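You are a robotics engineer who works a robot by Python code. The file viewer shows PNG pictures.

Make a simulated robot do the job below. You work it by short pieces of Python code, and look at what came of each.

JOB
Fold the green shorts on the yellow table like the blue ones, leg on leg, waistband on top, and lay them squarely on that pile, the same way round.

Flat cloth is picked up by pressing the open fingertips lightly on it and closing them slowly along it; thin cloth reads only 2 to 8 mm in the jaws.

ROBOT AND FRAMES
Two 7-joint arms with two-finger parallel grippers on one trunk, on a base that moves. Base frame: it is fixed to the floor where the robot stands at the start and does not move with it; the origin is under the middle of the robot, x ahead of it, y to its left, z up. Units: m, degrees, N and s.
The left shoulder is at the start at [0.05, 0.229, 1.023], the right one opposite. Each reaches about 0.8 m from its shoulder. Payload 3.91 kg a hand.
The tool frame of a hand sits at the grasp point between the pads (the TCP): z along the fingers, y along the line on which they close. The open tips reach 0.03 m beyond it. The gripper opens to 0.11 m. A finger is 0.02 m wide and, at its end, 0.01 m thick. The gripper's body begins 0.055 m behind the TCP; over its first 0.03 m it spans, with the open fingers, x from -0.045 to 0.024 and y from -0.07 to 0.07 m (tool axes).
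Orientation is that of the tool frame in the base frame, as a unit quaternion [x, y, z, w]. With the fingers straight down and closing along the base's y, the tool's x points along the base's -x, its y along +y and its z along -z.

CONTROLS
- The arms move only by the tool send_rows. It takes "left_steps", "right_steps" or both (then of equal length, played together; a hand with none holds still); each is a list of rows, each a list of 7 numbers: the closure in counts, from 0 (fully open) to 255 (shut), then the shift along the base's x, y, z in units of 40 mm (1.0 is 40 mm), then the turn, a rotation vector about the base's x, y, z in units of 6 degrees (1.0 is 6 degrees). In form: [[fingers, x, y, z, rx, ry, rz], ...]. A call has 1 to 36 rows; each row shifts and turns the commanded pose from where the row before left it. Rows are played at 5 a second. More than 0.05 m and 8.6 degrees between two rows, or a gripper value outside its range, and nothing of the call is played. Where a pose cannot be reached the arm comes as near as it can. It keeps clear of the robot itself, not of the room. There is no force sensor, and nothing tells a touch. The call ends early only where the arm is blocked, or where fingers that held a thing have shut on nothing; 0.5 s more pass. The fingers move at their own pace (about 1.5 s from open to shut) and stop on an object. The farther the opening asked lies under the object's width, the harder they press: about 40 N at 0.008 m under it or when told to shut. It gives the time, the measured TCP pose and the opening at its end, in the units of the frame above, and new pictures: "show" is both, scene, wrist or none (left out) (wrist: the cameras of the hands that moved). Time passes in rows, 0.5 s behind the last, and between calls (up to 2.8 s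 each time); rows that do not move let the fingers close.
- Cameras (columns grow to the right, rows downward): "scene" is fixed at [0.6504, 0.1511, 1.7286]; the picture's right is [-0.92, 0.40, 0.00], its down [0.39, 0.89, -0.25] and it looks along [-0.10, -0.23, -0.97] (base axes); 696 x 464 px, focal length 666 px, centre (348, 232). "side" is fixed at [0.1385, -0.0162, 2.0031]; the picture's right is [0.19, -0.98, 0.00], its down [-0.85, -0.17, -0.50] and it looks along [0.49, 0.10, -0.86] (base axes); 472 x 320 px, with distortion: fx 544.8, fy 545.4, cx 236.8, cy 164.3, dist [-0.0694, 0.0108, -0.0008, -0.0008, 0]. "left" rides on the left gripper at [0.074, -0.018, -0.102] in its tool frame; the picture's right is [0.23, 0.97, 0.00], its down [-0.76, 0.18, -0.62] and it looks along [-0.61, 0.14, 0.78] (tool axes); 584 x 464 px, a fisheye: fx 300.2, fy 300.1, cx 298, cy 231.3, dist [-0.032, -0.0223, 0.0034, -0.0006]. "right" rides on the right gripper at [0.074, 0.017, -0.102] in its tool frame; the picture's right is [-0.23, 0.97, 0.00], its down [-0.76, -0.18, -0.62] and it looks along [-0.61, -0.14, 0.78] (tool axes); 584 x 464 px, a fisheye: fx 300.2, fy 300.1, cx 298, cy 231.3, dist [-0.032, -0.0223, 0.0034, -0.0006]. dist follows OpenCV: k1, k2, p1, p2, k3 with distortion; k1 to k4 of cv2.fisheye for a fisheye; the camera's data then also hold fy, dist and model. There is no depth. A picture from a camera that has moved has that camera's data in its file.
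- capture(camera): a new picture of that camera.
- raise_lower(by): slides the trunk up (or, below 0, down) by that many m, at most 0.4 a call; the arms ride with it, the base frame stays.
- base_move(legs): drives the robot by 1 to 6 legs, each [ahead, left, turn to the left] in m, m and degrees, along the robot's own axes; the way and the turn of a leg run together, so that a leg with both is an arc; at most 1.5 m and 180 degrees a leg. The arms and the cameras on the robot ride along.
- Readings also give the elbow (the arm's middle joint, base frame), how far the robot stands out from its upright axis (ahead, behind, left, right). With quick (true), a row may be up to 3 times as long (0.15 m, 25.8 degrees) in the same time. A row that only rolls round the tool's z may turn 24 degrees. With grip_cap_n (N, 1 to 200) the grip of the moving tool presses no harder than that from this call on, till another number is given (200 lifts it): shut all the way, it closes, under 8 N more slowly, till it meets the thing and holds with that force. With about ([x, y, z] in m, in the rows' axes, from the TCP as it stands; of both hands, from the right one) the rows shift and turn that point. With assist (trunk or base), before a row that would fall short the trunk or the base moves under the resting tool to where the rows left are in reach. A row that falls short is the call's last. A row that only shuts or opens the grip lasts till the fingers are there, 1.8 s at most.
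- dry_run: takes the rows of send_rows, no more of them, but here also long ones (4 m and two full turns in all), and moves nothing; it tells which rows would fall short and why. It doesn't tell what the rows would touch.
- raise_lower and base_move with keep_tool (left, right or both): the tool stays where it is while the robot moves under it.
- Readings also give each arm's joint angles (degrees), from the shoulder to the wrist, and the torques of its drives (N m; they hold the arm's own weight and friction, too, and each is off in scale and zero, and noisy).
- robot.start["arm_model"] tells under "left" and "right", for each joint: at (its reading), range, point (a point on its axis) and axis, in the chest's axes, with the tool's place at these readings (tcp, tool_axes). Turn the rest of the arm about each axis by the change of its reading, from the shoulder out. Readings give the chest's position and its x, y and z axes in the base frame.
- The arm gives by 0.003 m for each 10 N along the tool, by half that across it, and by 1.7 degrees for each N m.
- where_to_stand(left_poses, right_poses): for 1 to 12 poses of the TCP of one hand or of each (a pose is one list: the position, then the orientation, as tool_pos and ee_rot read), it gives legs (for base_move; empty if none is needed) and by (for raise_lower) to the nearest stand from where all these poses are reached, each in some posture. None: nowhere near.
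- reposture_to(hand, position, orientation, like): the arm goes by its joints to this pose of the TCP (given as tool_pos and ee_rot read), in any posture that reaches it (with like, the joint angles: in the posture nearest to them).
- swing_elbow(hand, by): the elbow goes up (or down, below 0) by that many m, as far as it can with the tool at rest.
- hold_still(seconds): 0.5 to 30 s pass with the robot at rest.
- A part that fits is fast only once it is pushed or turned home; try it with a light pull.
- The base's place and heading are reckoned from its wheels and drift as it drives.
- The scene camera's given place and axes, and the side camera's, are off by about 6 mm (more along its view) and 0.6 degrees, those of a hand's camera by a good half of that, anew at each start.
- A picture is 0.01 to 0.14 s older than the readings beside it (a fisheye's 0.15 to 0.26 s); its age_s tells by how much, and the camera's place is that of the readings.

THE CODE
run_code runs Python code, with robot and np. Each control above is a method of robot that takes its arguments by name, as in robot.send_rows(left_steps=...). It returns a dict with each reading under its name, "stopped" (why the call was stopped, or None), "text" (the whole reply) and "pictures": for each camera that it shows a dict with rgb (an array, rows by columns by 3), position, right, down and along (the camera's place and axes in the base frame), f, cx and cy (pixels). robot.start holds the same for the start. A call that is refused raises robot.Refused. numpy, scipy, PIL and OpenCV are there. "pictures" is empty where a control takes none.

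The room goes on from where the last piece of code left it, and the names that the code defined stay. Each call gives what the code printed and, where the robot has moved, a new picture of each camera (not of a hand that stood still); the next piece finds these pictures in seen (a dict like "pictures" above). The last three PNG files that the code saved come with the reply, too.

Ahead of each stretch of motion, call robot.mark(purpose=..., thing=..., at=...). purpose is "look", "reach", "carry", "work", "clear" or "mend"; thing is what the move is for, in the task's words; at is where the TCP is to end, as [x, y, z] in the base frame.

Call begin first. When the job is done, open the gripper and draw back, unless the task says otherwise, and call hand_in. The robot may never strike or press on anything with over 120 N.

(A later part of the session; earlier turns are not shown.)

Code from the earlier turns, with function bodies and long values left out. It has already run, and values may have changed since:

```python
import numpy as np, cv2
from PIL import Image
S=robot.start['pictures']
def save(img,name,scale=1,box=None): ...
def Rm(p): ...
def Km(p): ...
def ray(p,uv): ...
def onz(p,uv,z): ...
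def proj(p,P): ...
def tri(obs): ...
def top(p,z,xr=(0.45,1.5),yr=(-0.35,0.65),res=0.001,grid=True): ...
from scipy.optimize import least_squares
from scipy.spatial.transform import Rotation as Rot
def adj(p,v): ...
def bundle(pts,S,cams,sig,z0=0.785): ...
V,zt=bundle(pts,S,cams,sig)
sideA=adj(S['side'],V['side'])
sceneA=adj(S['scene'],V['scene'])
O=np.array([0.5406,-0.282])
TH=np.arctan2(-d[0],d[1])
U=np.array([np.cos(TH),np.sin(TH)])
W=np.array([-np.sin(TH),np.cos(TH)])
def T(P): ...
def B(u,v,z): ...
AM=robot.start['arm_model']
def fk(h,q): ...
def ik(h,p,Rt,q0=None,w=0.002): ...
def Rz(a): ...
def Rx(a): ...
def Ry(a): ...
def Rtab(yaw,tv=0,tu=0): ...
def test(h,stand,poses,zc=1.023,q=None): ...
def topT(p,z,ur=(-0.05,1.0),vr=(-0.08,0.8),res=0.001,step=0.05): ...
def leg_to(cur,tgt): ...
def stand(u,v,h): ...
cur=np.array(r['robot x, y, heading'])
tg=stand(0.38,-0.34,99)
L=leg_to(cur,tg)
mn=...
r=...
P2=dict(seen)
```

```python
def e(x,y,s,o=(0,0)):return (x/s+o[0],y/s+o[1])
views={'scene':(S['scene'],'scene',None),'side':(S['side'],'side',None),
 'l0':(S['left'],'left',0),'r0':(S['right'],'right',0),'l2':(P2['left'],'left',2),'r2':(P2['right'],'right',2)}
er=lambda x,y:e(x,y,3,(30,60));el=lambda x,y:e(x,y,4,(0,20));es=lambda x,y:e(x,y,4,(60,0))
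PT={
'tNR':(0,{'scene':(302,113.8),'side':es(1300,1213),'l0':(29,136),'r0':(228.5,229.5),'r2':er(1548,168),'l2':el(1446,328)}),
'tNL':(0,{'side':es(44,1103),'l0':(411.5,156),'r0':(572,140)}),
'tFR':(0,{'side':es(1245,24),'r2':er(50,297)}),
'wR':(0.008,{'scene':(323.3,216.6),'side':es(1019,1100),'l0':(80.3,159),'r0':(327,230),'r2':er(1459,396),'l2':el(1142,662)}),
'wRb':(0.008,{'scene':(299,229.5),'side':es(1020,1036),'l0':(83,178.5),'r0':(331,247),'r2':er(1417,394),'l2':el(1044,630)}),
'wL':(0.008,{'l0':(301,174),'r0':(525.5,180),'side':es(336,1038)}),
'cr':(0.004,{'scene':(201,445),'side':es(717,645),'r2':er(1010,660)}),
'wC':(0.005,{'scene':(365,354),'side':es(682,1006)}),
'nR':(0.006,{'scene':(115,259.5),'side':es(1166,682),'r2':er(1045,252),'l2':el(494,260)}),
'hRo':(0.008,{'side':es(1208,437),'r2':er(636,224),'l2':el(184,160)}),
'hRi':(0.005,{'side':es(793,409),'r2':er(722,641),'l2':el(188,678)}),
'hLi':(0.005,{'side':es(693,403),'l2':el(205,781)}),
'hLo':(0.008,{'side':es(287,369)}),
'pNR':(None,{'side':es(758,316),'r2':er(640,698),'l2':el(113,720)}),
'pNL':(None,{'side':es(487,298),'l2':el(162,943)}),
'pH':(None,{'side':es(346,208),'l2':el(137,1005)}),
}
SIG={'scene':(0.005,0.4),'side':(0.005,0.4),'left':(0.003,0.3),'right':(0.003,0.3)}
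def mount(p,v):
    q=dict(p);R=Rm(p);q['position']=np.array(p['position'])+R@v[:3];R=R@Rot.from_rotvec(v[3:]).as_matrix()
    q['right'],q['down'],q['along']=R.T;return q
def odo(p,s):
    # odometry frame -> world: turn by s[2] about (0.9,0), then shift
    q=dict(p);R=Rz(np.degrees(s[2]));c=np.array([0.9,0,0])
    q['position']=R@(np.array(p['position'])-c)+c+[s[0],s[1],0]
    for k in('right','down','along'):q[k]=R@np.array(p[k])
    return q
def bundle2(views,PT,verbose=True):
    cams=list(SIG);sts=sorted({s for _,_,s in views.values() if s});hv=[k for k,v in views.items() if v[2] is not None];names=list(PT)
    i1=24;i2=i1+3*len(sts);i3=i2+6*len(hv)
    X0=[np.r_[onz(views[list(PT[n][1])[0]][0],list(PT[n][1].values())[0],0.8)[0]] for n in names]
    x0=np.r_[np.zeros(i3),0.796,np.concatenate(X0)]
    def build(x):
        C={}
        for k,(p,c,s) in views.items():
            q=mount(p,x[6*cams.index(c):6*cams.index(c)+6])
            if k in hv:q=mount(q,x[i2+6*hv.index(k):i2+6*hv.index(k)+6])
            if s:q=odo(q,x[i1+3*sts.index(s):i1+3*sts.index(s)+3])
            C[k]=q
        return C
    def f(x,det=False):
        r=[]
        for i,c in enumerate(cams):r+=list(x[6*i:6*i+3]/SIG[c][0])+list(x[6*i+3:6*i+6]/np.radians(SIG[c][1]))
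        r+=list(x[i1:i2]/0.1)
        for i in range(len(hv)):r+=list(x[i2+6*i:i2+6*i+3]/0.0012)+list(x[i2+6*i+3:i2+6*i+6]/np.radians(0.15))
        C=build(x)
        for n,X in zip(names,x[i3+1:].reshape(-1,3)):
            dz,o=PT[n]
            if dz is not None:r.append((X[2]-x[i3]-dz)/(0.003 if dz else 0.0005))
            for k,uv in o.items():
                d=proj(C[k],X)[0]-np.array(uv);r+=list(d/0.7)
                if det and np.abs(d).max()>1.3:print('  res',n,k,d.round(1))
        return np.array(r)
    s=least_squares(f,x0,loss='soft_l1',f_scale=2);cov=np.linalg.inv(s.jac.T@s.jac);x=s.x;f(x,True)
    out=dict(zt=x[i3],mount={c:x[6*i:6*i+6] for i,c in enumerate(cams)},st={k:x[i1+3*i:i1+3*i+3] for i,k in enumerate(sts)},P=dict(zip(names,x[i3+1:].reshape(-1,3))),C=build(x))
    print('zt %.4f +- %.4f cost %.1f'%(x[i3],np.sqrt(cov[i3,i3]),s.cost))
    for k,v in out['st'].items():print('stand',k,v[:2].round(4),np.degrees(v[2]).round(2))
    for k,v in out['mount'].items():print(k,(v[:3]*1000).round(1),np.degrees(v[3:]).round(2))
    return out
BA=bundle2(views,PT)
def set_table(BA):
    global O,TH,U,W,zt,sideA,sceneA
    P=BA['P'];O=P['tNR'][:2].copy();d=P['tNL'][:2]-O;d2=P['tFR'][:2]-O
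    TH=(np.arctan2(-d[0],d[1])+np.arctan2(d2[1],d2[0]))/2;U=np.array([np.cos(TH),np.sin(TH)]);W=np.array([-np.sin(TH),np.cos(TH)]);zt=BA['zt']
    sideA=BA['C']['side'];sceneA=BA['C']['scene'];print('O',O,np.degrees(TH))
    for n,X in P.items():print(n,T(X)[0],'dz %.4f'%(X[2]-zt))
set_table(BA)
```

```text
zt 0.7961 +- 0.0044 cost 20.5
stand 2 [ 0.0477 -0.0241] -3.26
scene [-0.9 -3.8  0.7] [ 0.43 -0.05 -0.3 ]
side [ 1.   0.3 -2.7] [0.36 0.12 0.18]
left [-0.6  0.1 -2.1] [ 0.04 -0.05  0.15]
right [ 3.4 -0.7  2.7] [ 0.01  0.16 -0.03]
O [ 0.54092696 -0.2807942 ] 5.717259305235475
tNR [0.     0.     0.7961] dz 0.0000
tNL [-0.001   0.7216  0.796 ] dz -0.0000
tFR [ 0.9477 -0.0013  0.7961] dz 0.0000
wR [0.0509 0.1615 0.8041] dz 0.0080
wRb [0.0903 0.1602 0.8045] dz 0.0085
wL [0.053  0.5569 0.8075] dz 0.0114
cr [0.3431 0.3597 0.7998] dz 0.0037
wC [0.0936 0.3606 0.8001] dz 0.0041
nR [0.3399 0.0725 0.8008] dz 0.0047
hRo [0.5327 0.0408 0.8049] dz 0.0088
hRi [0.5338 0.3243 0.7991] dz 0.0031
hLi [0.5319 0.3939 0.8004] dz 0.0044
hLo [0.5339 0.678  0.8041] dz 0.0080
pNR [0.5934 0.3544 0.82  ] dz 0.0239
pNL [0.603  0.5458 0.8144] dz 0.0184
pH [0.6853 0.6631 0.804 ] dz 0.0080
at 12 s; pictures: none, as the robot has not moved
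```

```python
from scipy.spatial.transform import Slerp
from scipy.interpolate import PchipInterpolator
ST=BA['st'][2].copy();CC=np.array([0.9,0,0])
def t2o(p,R=None):
    Rs=Rz(np.degrees(ST[2]));w=B(*p);o=Rs.T@(w-CC-[ST[0],ST[1],0])+CC
    return o if R is None else (o,Rs.T@Rz(np.degrees(TH))@R)
def o2t(p,R=None):
    Rs=Rz(np.degrees(ST[2]));w=Rs@(np.array(p)-CC)+CC+[ST[0],ST[1],0]
    t=np.r_[(w[:2]-O)@U,(w[:2]-O)@W,w[2]]
    return t if R is None else (t,Rz(-np.degrees(TH))@Rs@R)
def pose(h,r): return o2t(r[h+'_tool_pos'],Rot.from_quat(r[h+'_ee_rot']).as_matrix())
def mystand(r):
    x,y,hd=r['robot x, y, heading'];return np.r_[o2t([x,y,0])[:2],hd+np.degrees(ST[2]-TH)]
def cnt(w): return float(np.clip(255*(1-w/0.11),0,255))
CMD={}
def sync(r,hands=('left','right')):
    for h in hands:
        p,R=pose(h,r);CMD[h]=(p,R,CMD[h][2] if h in CMD else 0.11)
def path(h,wps,n,ease=True):
    # wps: list of (s in 0..1, pos, R, width) in the table frame
    p0,Rr,w0=CMD[h];s=[0]+[w[0] for w in wps]
    Pp=PchipInterpolator(s,np.array([p0]+[w[1] for w in wps],float));Sl=Slerp(s,Rot.from_matrix(np.array([Rr]+[w[2] for w in wps])));Ww=[w0]+[w[3] for w in wps]
    t=np.arange(1,n+1)/n
    if ease:t=0.55*t+0.45*(3*t**2-2*t**3)
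    t=np.clip(t,0,1)
    return [(Pp(x),Sl(x).as_matrix(),float(np.interp(x,s,Ww))) for x in t]
def rows(h,seq):
    p,R=t2o(*CMD[h][:2]);out=[]
    for a,Ra,w in seq:
        q,Rq=t2o(a,Ra);out.append([cnt(w)]+((q-p)/0.04).tolist()+(np.degrees(Rot.from_matrix(Rq@R.T).as_rotvec())/6).tolist());p,R=q,Rq
    return out
def report(r):
    print('t',r['time_s'],'stopped',r['stopped'],{k:r[k] for k in r if k not in robot.start})
    for h in('left','right'):
        p,R=pose(h,r);print(h,p.round(4),'dev mm',((p-CMD[h][0])*1000).round(1),'deg %.1f'%np.degrees(Rot.from_matrix(R@CMD[h][1].T).magnitude()),'w',r[h+'_grip_width'],'elb',o2t(r[h+'_elbow']).round(2),'\n   q',r[h+'_joint angles'],'tq',r[h+'_joint torques'])
    print('stand',mystand(r).round(3),'chest z',r['chest position'][2])
def go(L=None,Rr=None,dry=False,**kw):
    global r
    a={}
    if L:a['left_steps']=rows('left',L)
    if Rr:a['right_steps']=rows('right',Rr)
    if dry:
        for k,v in a.items():v=np.array(v);print(k,'max step %.3f m %.1f deg'%(np.linalg.norm(v[:,1:4],axis=1).max()*0.04,np.linalg.norm(v[:,4:],axis=1).max()*6))
        d=robot.dry_run(**a);print(d['text']);return d
    r=robot.send_rows(**a,**kw)
    if L:CMD['left']=L[-1]
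    if Rr:CMD['right']=Rr[-1]
    report(r);return r
sync(r);print(mystand(r),CMD['left'][0],CMD['right'][0])
W0=0.058;LL=0.042
gL=np.array([0.072,0.161+LL-W0/2]);gR=np.array([0.512,0.043+LL-W0/2]);RG=Rtab(0,4)
def mids(h,g):
    p,R,_=CMD[h];return (0.55,np.r_[0.3*p[:2]+0.7*g,1.0],Slerp([0,1],Rot.from_matrix([R,RG]))(0.56).as_matrix(),0.08)
La=path('left',[mids('left',gL),(1,np.r_[gL,zt+0.075],RG,W0)],16);Ra=path('right',[mids('right',gR),(1,np.r_[gR,zt+0.075],RG,W0)],16)
go(La,Ra,dry=True)
```

```text
[ 0.38425961 -0.36269073 97.72454008] [0.08766848 0.0112598  1.0978    ] [ 0.45052429 -0.01942559  1.0996    ]
left_steps max step 0.021 m 7.6 deg
right_steps max step 0.020 m 7.6 deg
every row is in reach
at 12 s; pictures: scene, side
```

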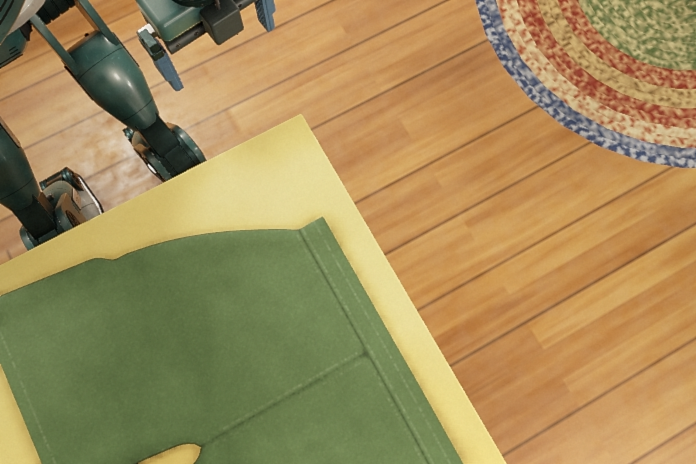

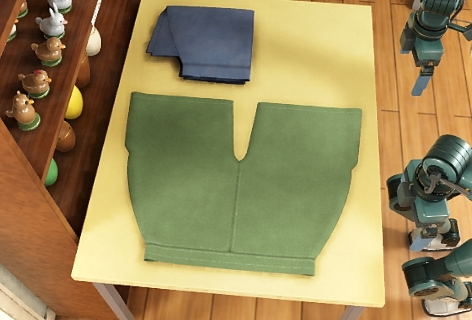

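```python
robot.mark(purpose='reach',thing='green shorts',at=t2o(np.r_[gR,zt+0.03]).tolist())
go(La,Ra)
```

```text
t 16.1 stopped None {"left joints allow a turn about the tool's z of": [110.0, -240.0], "right joints allow a turn about the tool's z of": [190.0, -150.0]}
left [0.0727 0.1743 0.8705] dev mm [ 0.7  0.3 -0.6] deg 0.2 w 0.0581 elb [-0.04 -0.11  1.11] 
   q [109.9, 34.1, -117.4, 73.5, 108.7, -76.3, -63.7] tq [17.97, 0.4, 4.21, -2.89, -0.13, -0.17, 0.05]
right [0.5122 0.0557 0.8708] dev mm [ 0.2 -0.3 -0.3] deg 0.2 w 0.0581 elb [ 0.78 -0.06  1.16] 
   q [127.1, 43.1, -126.5, 119.7, -74.6, 69.1, -16.4] tq [12.05, -2.24, 5.38, -1.53, 0.01, -0.29, 0.01]
stand [ 0.384 -0.363 97.725] chest z 1.0228
at 16 s; pictures: scene, right, left, side
```

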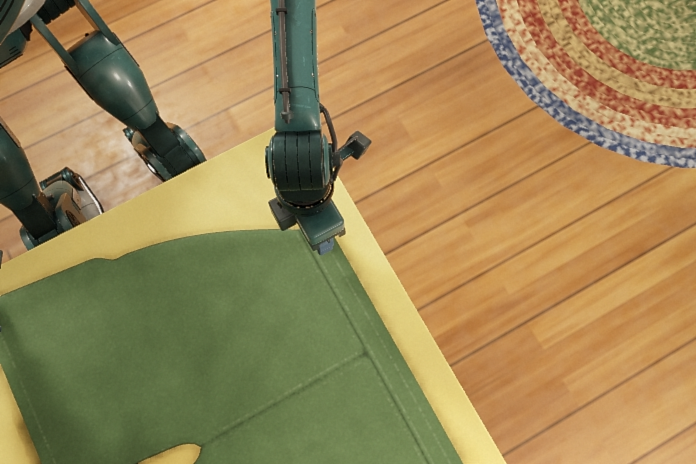

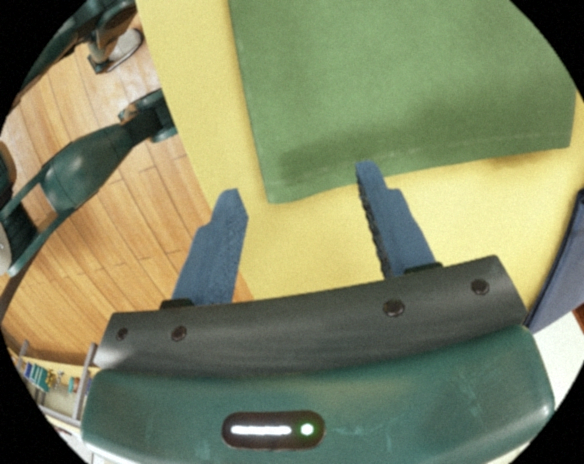

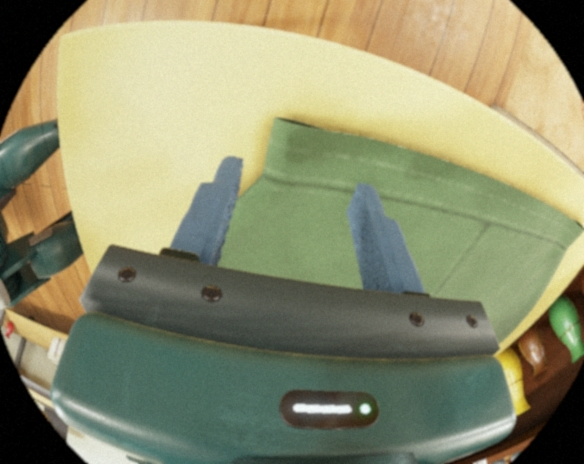

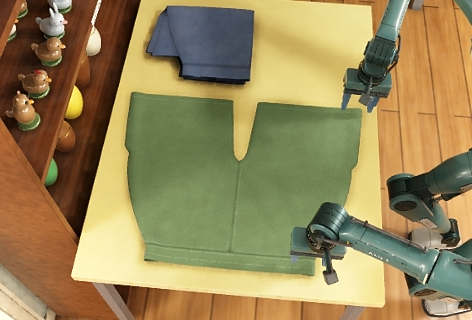

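```python
P3=dict(seen)
save(P3['right']['rgb'],'a.png',4,(190,100,584,340))
save(P3['left']['rgb'],'b.png',3,(40,10,584,310))
```

```text
at 16 s; pictures: a.png, b.png
```

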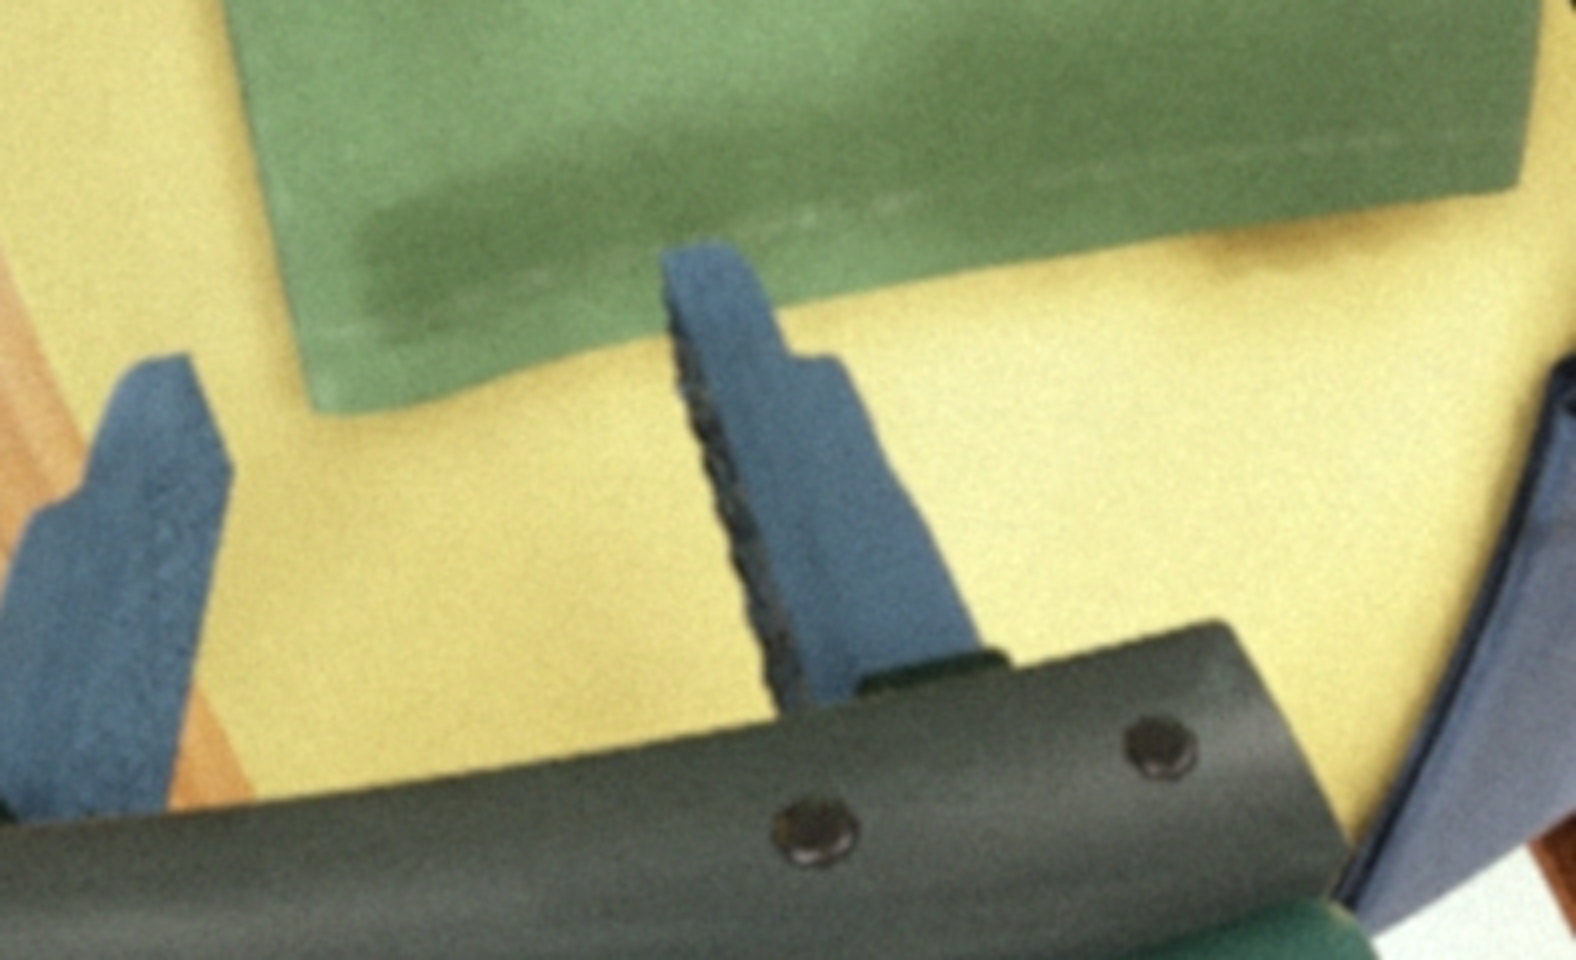

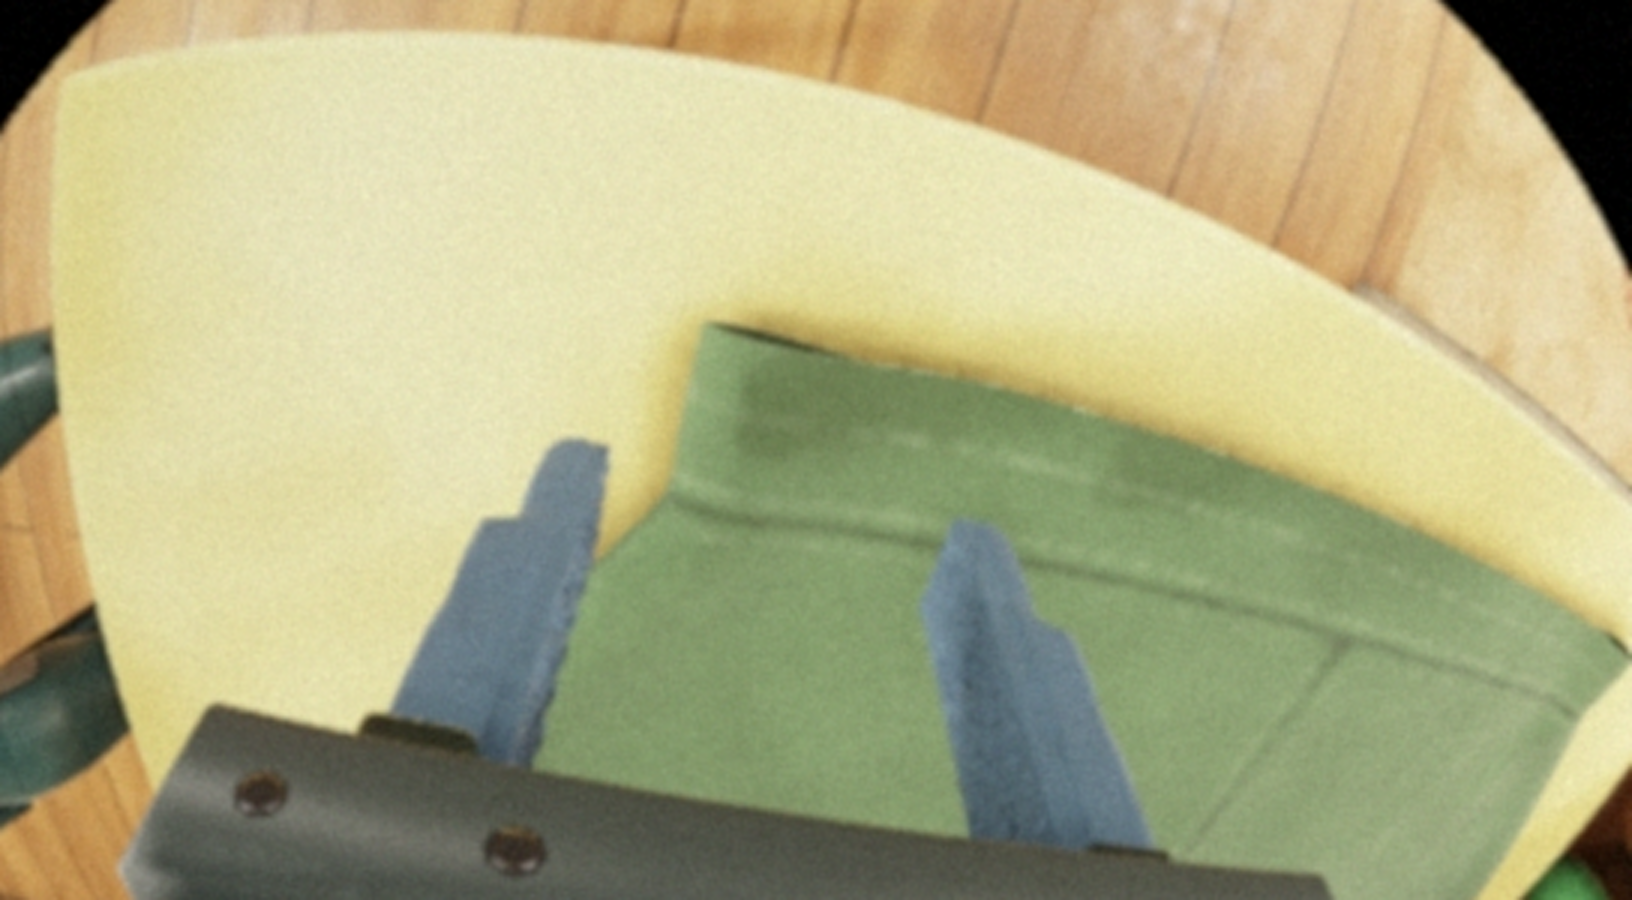

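```python
views['r3']=(P3['right'],'right',2);views['l3']=(P3['left'],'left',2)
er=lambda x,y:e(x,y,4,(190,100));el=lambda x,y:e(x,y,3,(40,10))
PT['hRo'][1]['r3']=er(314,410);PT['hRi'][1]['r3']=er(1518,186);PT['pNR'][1]['r3']=er(1562,400)
PT['tNR'][1]['l3']=el(62,82);PT['wR'][1]['l3']=el(706,324);PT['wRb'][1]['l3']=el(668,492);PT['wC'][1]['l3']=el(1348,638);PT['wL'][1]['l3']=el(1629,656)
keep={h:t2o(*CMD[h][:2]) for h in CMD}
BA=bundle2(views,PT);set_table(BA);ST=BA['st'][2].copy()
for h in CMD:CMD[h]=o2t(*keep[h])+(CMD[h][2],)
def wcam(p,h): return odo(mount(p,BA['mount'][h]),ST)
def tips(p,R,w): return np.array([p+R@[x,s*w/2,0.03] for s in(-1,1) for x in(0.01,-0.01)])
def TB(P): return np.array([B(*x) for x in np.array(P).reshape(-1,3)])
for h,f,obs in(('right',er,[(188,354),(233,468),(662,252)]),('left',el,[(608,446),None,(953,522),(922,600)])):
    p,R=pose(h,r);c=wcam(P3[h],h);print(h,p.round(4));u=proj(c,TB(tips(p,R,0.0581)));print(u.round(1).tolist(),[np.round(f(*o),1).tolist() for o in obs if o])
    im=cv2.resize(P3[h]['rgb'],None,fx=2.5,fy=2.5,interpolation=cv2.INTER_CUBIC)
    for x in u:cv2.circle(im,tuple((x*2.5).astype(int)),3,(255,0,0),-1)
    q=p.copy();q[2]=zt+0.03
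    for x in proj(c,TB(tips(q,R,0.0581))):cv2.circle(im,tuple((x*2.5).astype(int)),3,(255,0,255),-1)
    Image.fromarray(im).save(h+'.png')
```

```text
res wRb l0 [ 0.2 -1.4]
  res wL l3 [ 0.2 -1.4]
  res pNR side [-0.5  1.4]
zt 0.7957 +- 0.0028 cost 37.7
stand 2 [ 0.0442 -0.0237] -2.9
scene [ 0.2 -5.1 -0.9] [ 0.49 -0.04 -0.45]
side [ 1.5  0.6 -5.2] [0.32 0.14 0.2 ]
left [ 0.8  0.4 -0.7] [ 0.18 -0.37  0.19]
right [ 1.7 -4.5  0.9] [-0.11  0.09  0.13]
O [ 0.53952123 -0.28323517] 5.6922373997758795
tNR [0.     0.     0.7957] dz -0.0000
tNL [-1.000e-04  7.231e-01  7.957e-01] dz -0.0000
tFR [ 9.483e-01 -1.000e-04  7.958e-01] dz 0.0001
wR [0.0506 0.1618 0.8033] dz 0.0075
wRb [0.0894 0.161  0.803 ] dz 0.0073
wL [0.0544 0.5587 0.8079] dz 0.0121
cr [0.3428 0.3616 0.7992] dz 0.0034
wC [0.092  0.3623 0.8012] dz 0.0055
nR [0.3405 0.0734 0.7995] dz 0.0038
hRo [0.5336 0.0412 0.8051] dz 0.0094
hRi [0.5351 0.3255 0.8007] dz 0.0049
hLi [0.5321 0.3953 0.8002] dz 0.0045
hLo [0.5344 0.6797 0.8037] dz 0.0080
pNR [0.5944 0.3569 0.8172] dz 0.0215
pNL [0.603  0.5472 0.8145] dz 0.0188
pH [0.6852 0.6646 0.8043] dz 0.0086
right [0.5113 0.0595 0.8708]
[[234.4, 187.1], [246.9, 218.1], [349.1, 162.9], [354.5, 197.1]] [[237.0, 188.5], [248.2, 217.0], [355.5, 163.0]]
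left [0.0711 0.1752 0.8705]
[[242.9, 157.4], [238.1, 191.7], [357.1, 180.6], [345.3, 212.0]] [[242.7, 158.7], [357.7, 184.0], [347.3, 210.0]]
at 16 s; pictures: right.png, left.png
```

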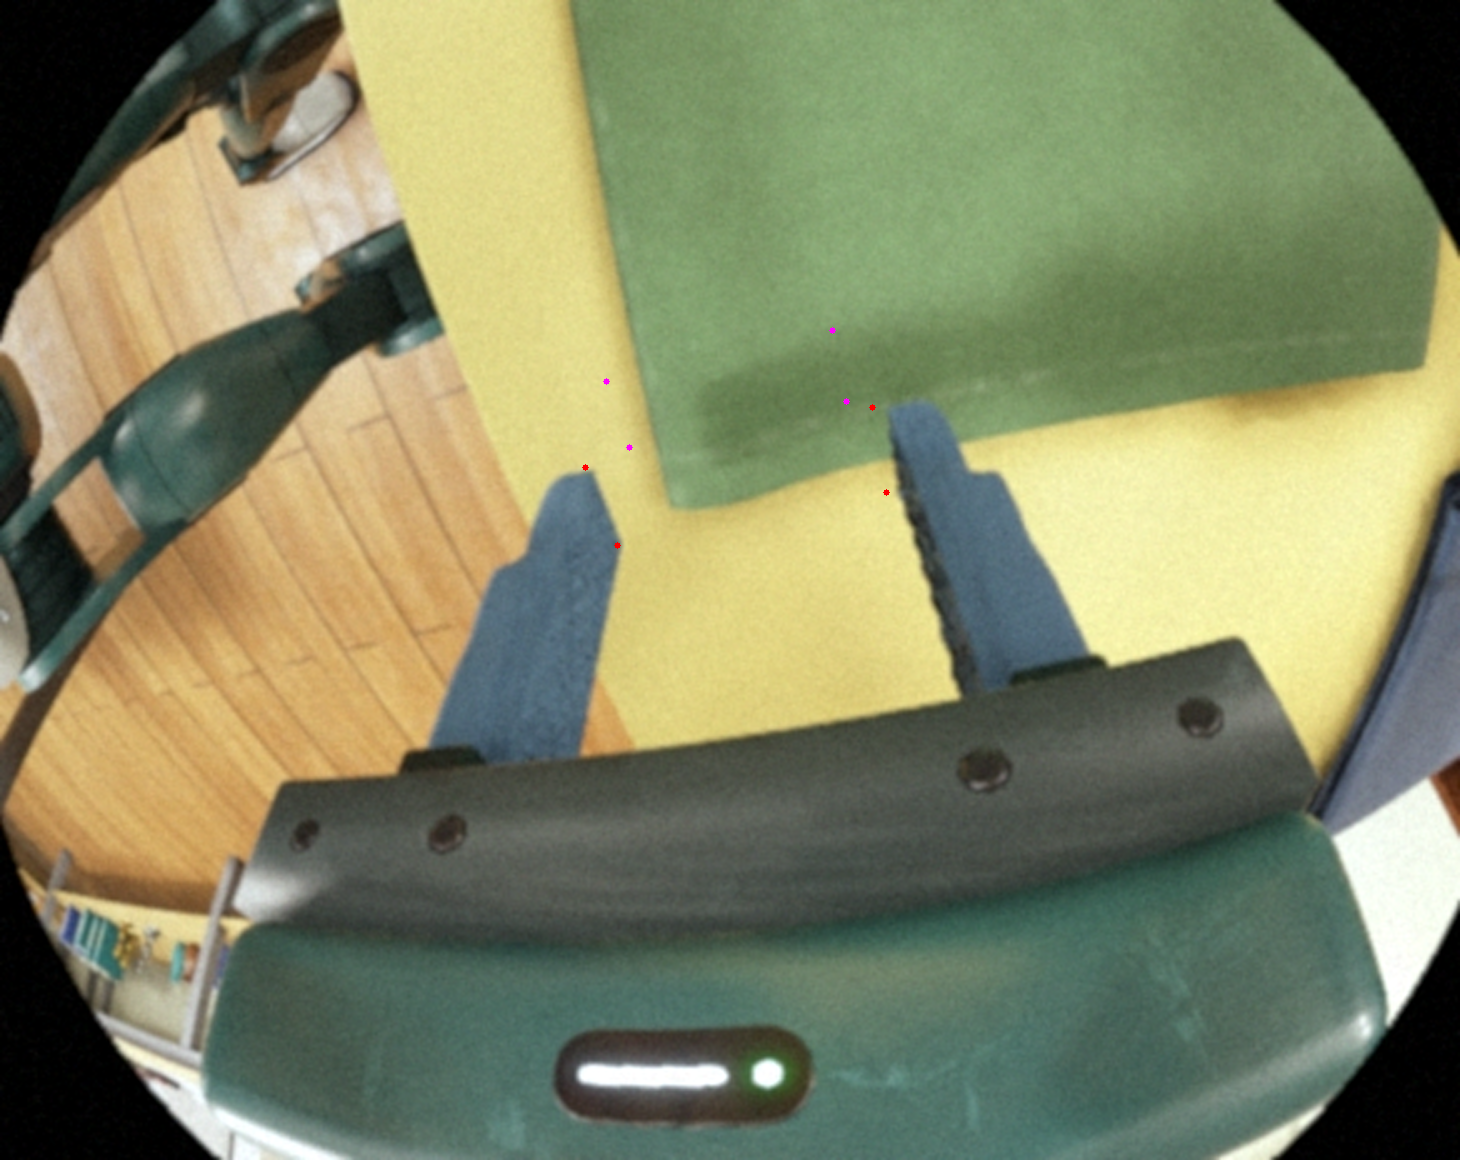

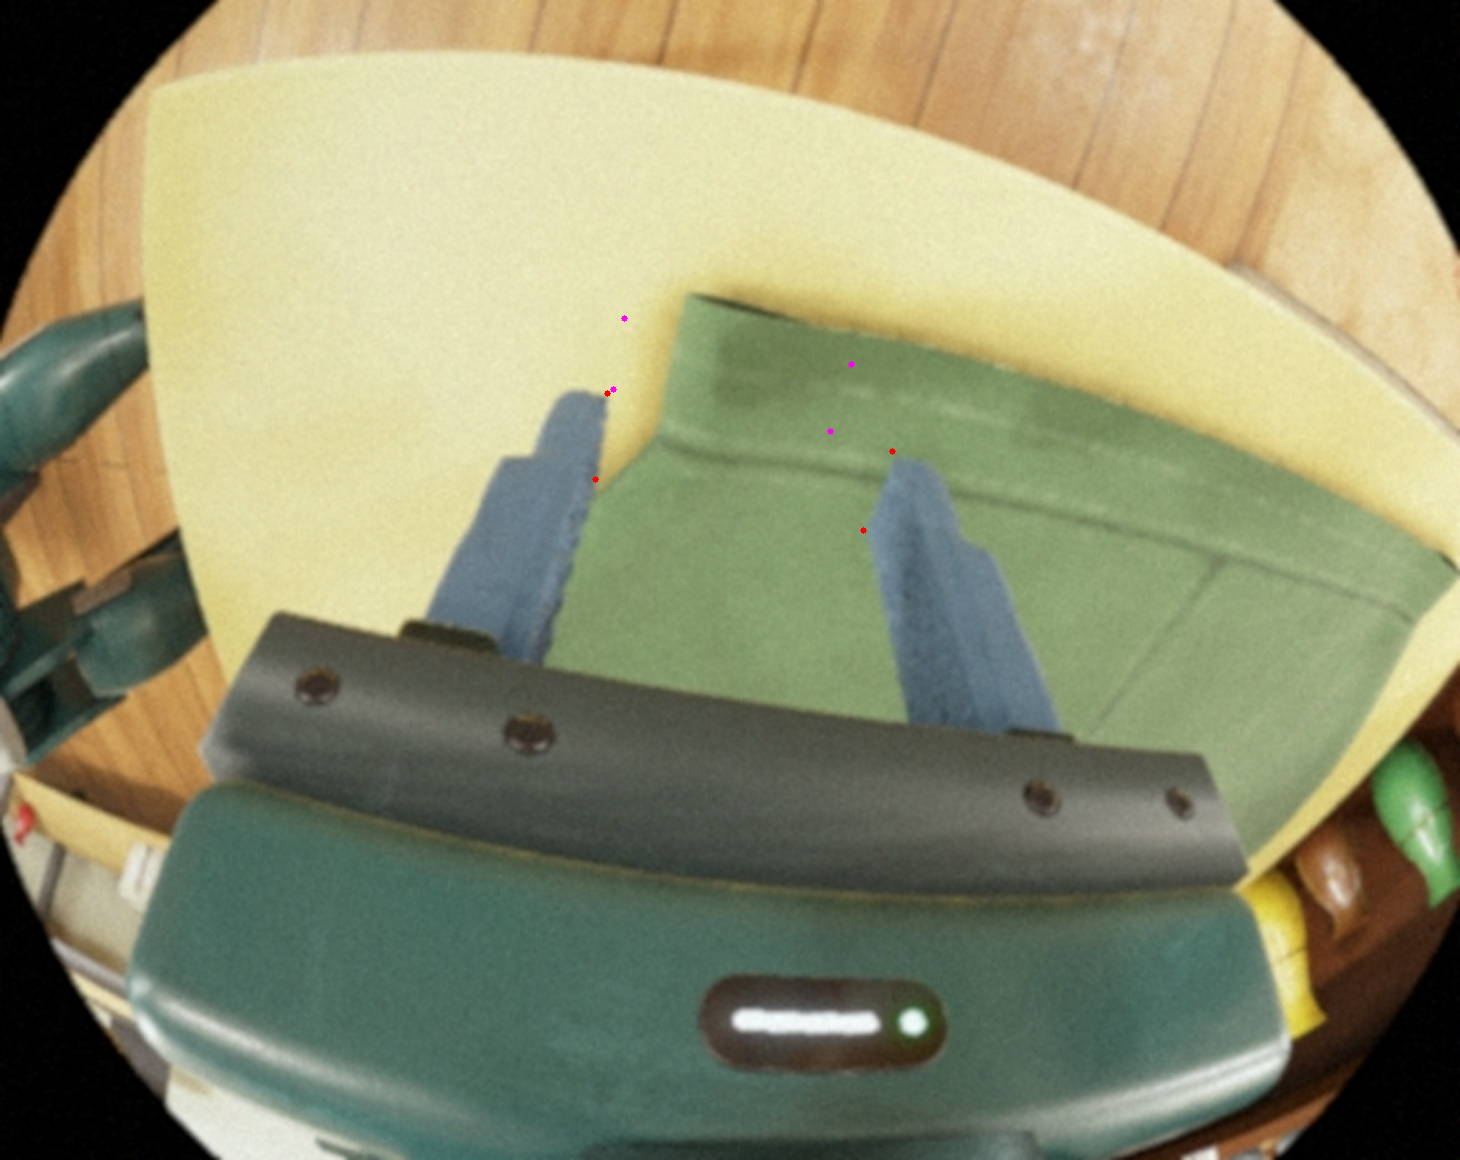

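```python
gL=np.array([0.072,0.174]);gR=np.array([0.512,0.054])
go(path('left',[(1,np.r_[gL,zt+0.033],RG,W0)],6),path('right',[(1,np.r_[gR,zt+0.033],RG,W0)],6))
```

```text
t 17.6 stopped None {"left joints allow a turn about the tool's z of": [110.0, -240.0], "right joints allow a turn about the tool's z of": [190.0, -160.0]}
left [0.0713 0.174  0.8344] dev mm [-0.7  0.   5.7] deg 0.2 w 0.0581 elb [-0.04 -0.11  1.09] 
   q [105.9, 34.0, -117.8, 73.8, 106.4, -72.8, -63.4] tq [11.76, -0.38, 2.32, -1.04, 0.17, 0.16, 0.09]
right [0.5122 0.0544 0.8343] dev mm [0.2 0.4 5.6] deg 0.2 w 0.0578 elb [ 0.78 -0.04  1.13] 
   q [120.0, 44.0, -125.4, 121.0, -81.9, 67.4, -12.3] tq [6.15, -3.62, 2.54, 0.64, 0.47, -0.79, 0.07]
stand [ 0.386 -0.36  98.106] chest z 1.0242
at 18 s; pictures: scene, right, left, side
```

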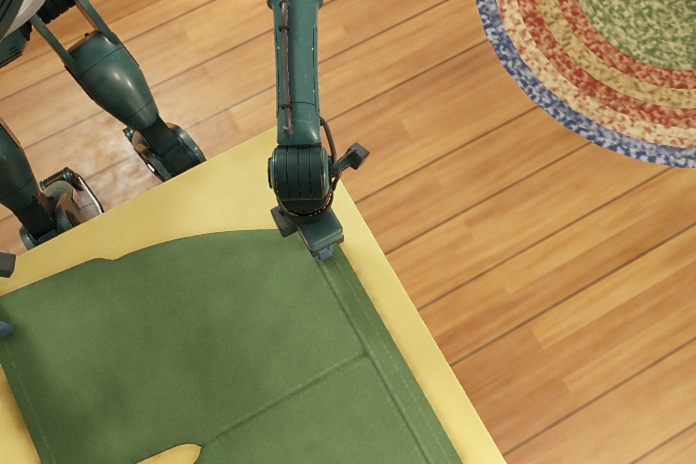

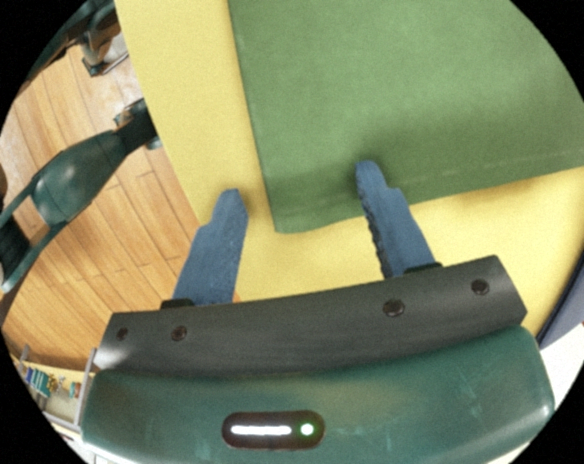

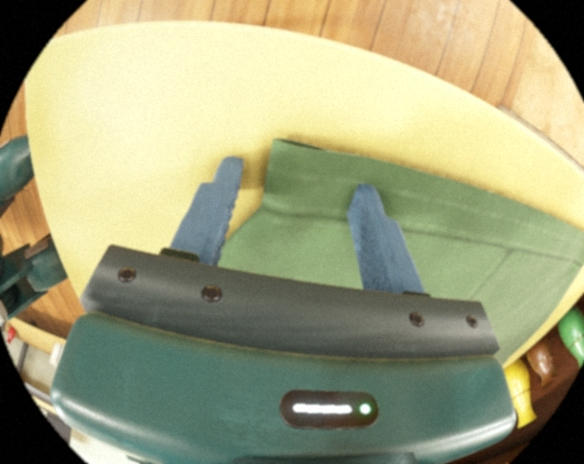

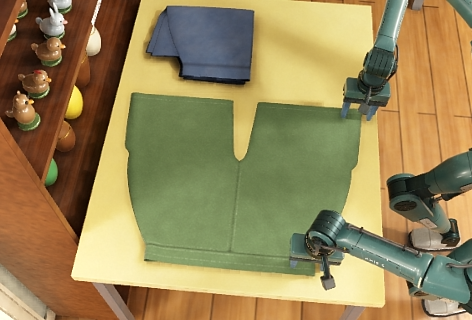

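```python
def wrench(h,q,dt):
    m=AM[h];R=np.eye(3);t=np.zeros(3);J=[];tcp=fk(h,q)[0]+fk(h,q)[1]@[0,0,0.03]
    for i in range(7):
        p=np.array(m['point'][i]);a=np.array(m['axis'][i]);pw=R@p+t;aw=R@a
        J.append(np.r_[np.cross(aw,tcp-pw),aw]);Ri=Rot.from_rotvec(a*np.radians(q[i]-m['at'][i])).as_matrix();t=R@(p-Ri@p)+t;R=R@Ri
    w=-np.linalg.lstsq(np.array(J),np.array(dt),rcond=None)[0];Rr=Rz(mystand(r)[2]);return (Rr@w[:3]).round(1),(Rr@w[3:]).round(2)
print(wrench('left',r['left_joint angles'],np.array(r['left_joint torques'])-[17.97,0.4,4.21,-2.89,-0.13,-0.17,0.05]))
print(wrench('right',r['right_joint angles'],np.array(r['right_joint torques'])-[12.05,-2.24,5.38,-1.53,0.01,-0.29,0.01]))
def closing(g,z,n=10,w0=W0,R=RG,d=np.array([0,1.])):
    seq=[(np.r_[g,z],R,w0)]
    for i in range(1,n+1):
        w=w0*(1-i/n);seq.append((np.r_[g+d*(w0-max(w,0.006))/2,z],R,w))
    return seq+[seq[-1]]
go(closing(gL,0.8310),closing(gR,0.8310))
```

```text
(array([-2.3,  0.6, 11.8]), array([-0.5 ,  0.32,  0.05]))
(array([ 4.9,  2.4, 15.9]), array([-0.28,  0.23,  0.04]))
t 25.3 stopped None {"left joints allow a turn about the tool's z of": [100.0, -240.0], "right joints allow a turn about the tool's z of": [190.0, -150.0]}
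left [0.0728 0.1999 0.8348] dev mm [ 0.8 -0.1  3.8] deg 0.3 w 0.0054 elb [-0.02 -0.09  1.08] 
   q [104.1, 29.4, -117.4, 65.0, 108.5, -73.5, -67.6] tq [14.99, 0.7, 2.38, -2.51, -0.4, 0.0, 0.13]
right [0.5114 0.0791 0.8336] dev mm [-0.6 -0.9  2.6] deg 0.5 w 0.0085 elb [ 0.77 -0.04  1.13] 
   q [118.5, 43.2, -124.7, 116.1, -81.3, 67.4, -16.3] tq [10.42, -1.64, 3.61, -1.23, -0.11, -0.04, 0.07]
stand [ 0.386 -0.36  98.106] chest z 1.0231
at 25 s; pictures: scene, right, left, side
```

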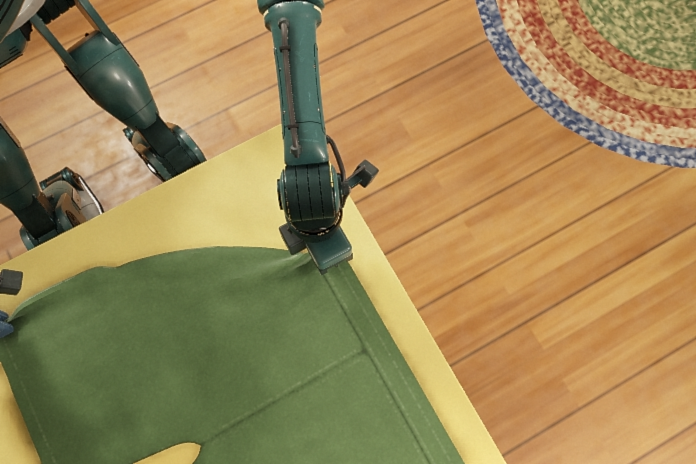

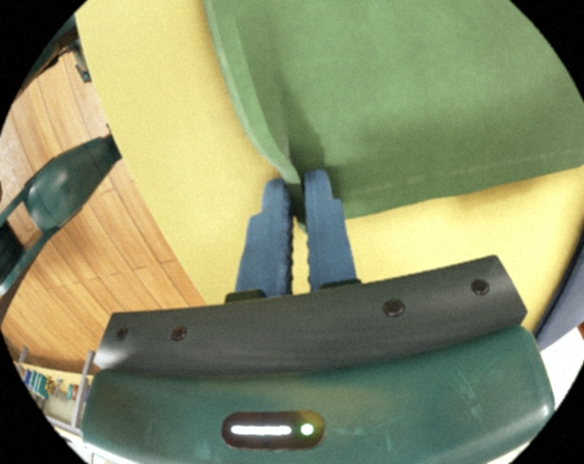

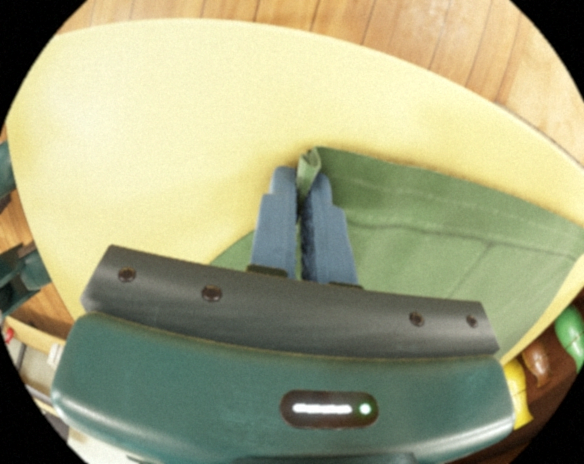

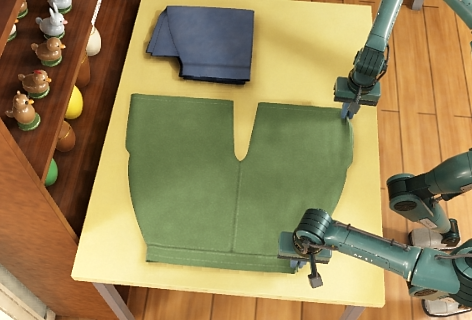

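```python
save(seen['right']['rgb'],'a.png',6,(190,90,400,290))
save(seen['left']['rgb'],'b.png',7,(220,110,400,280))
Image.fromarray(topT(dict(sideA,rgb=seen['side']['rgb']),zt+0.008,(-0.02,0.62),(-0.02,0.74),0.0007)).save('c.png')
```

```text
at 25 s; pictures: a.png, b.png, c.png
```

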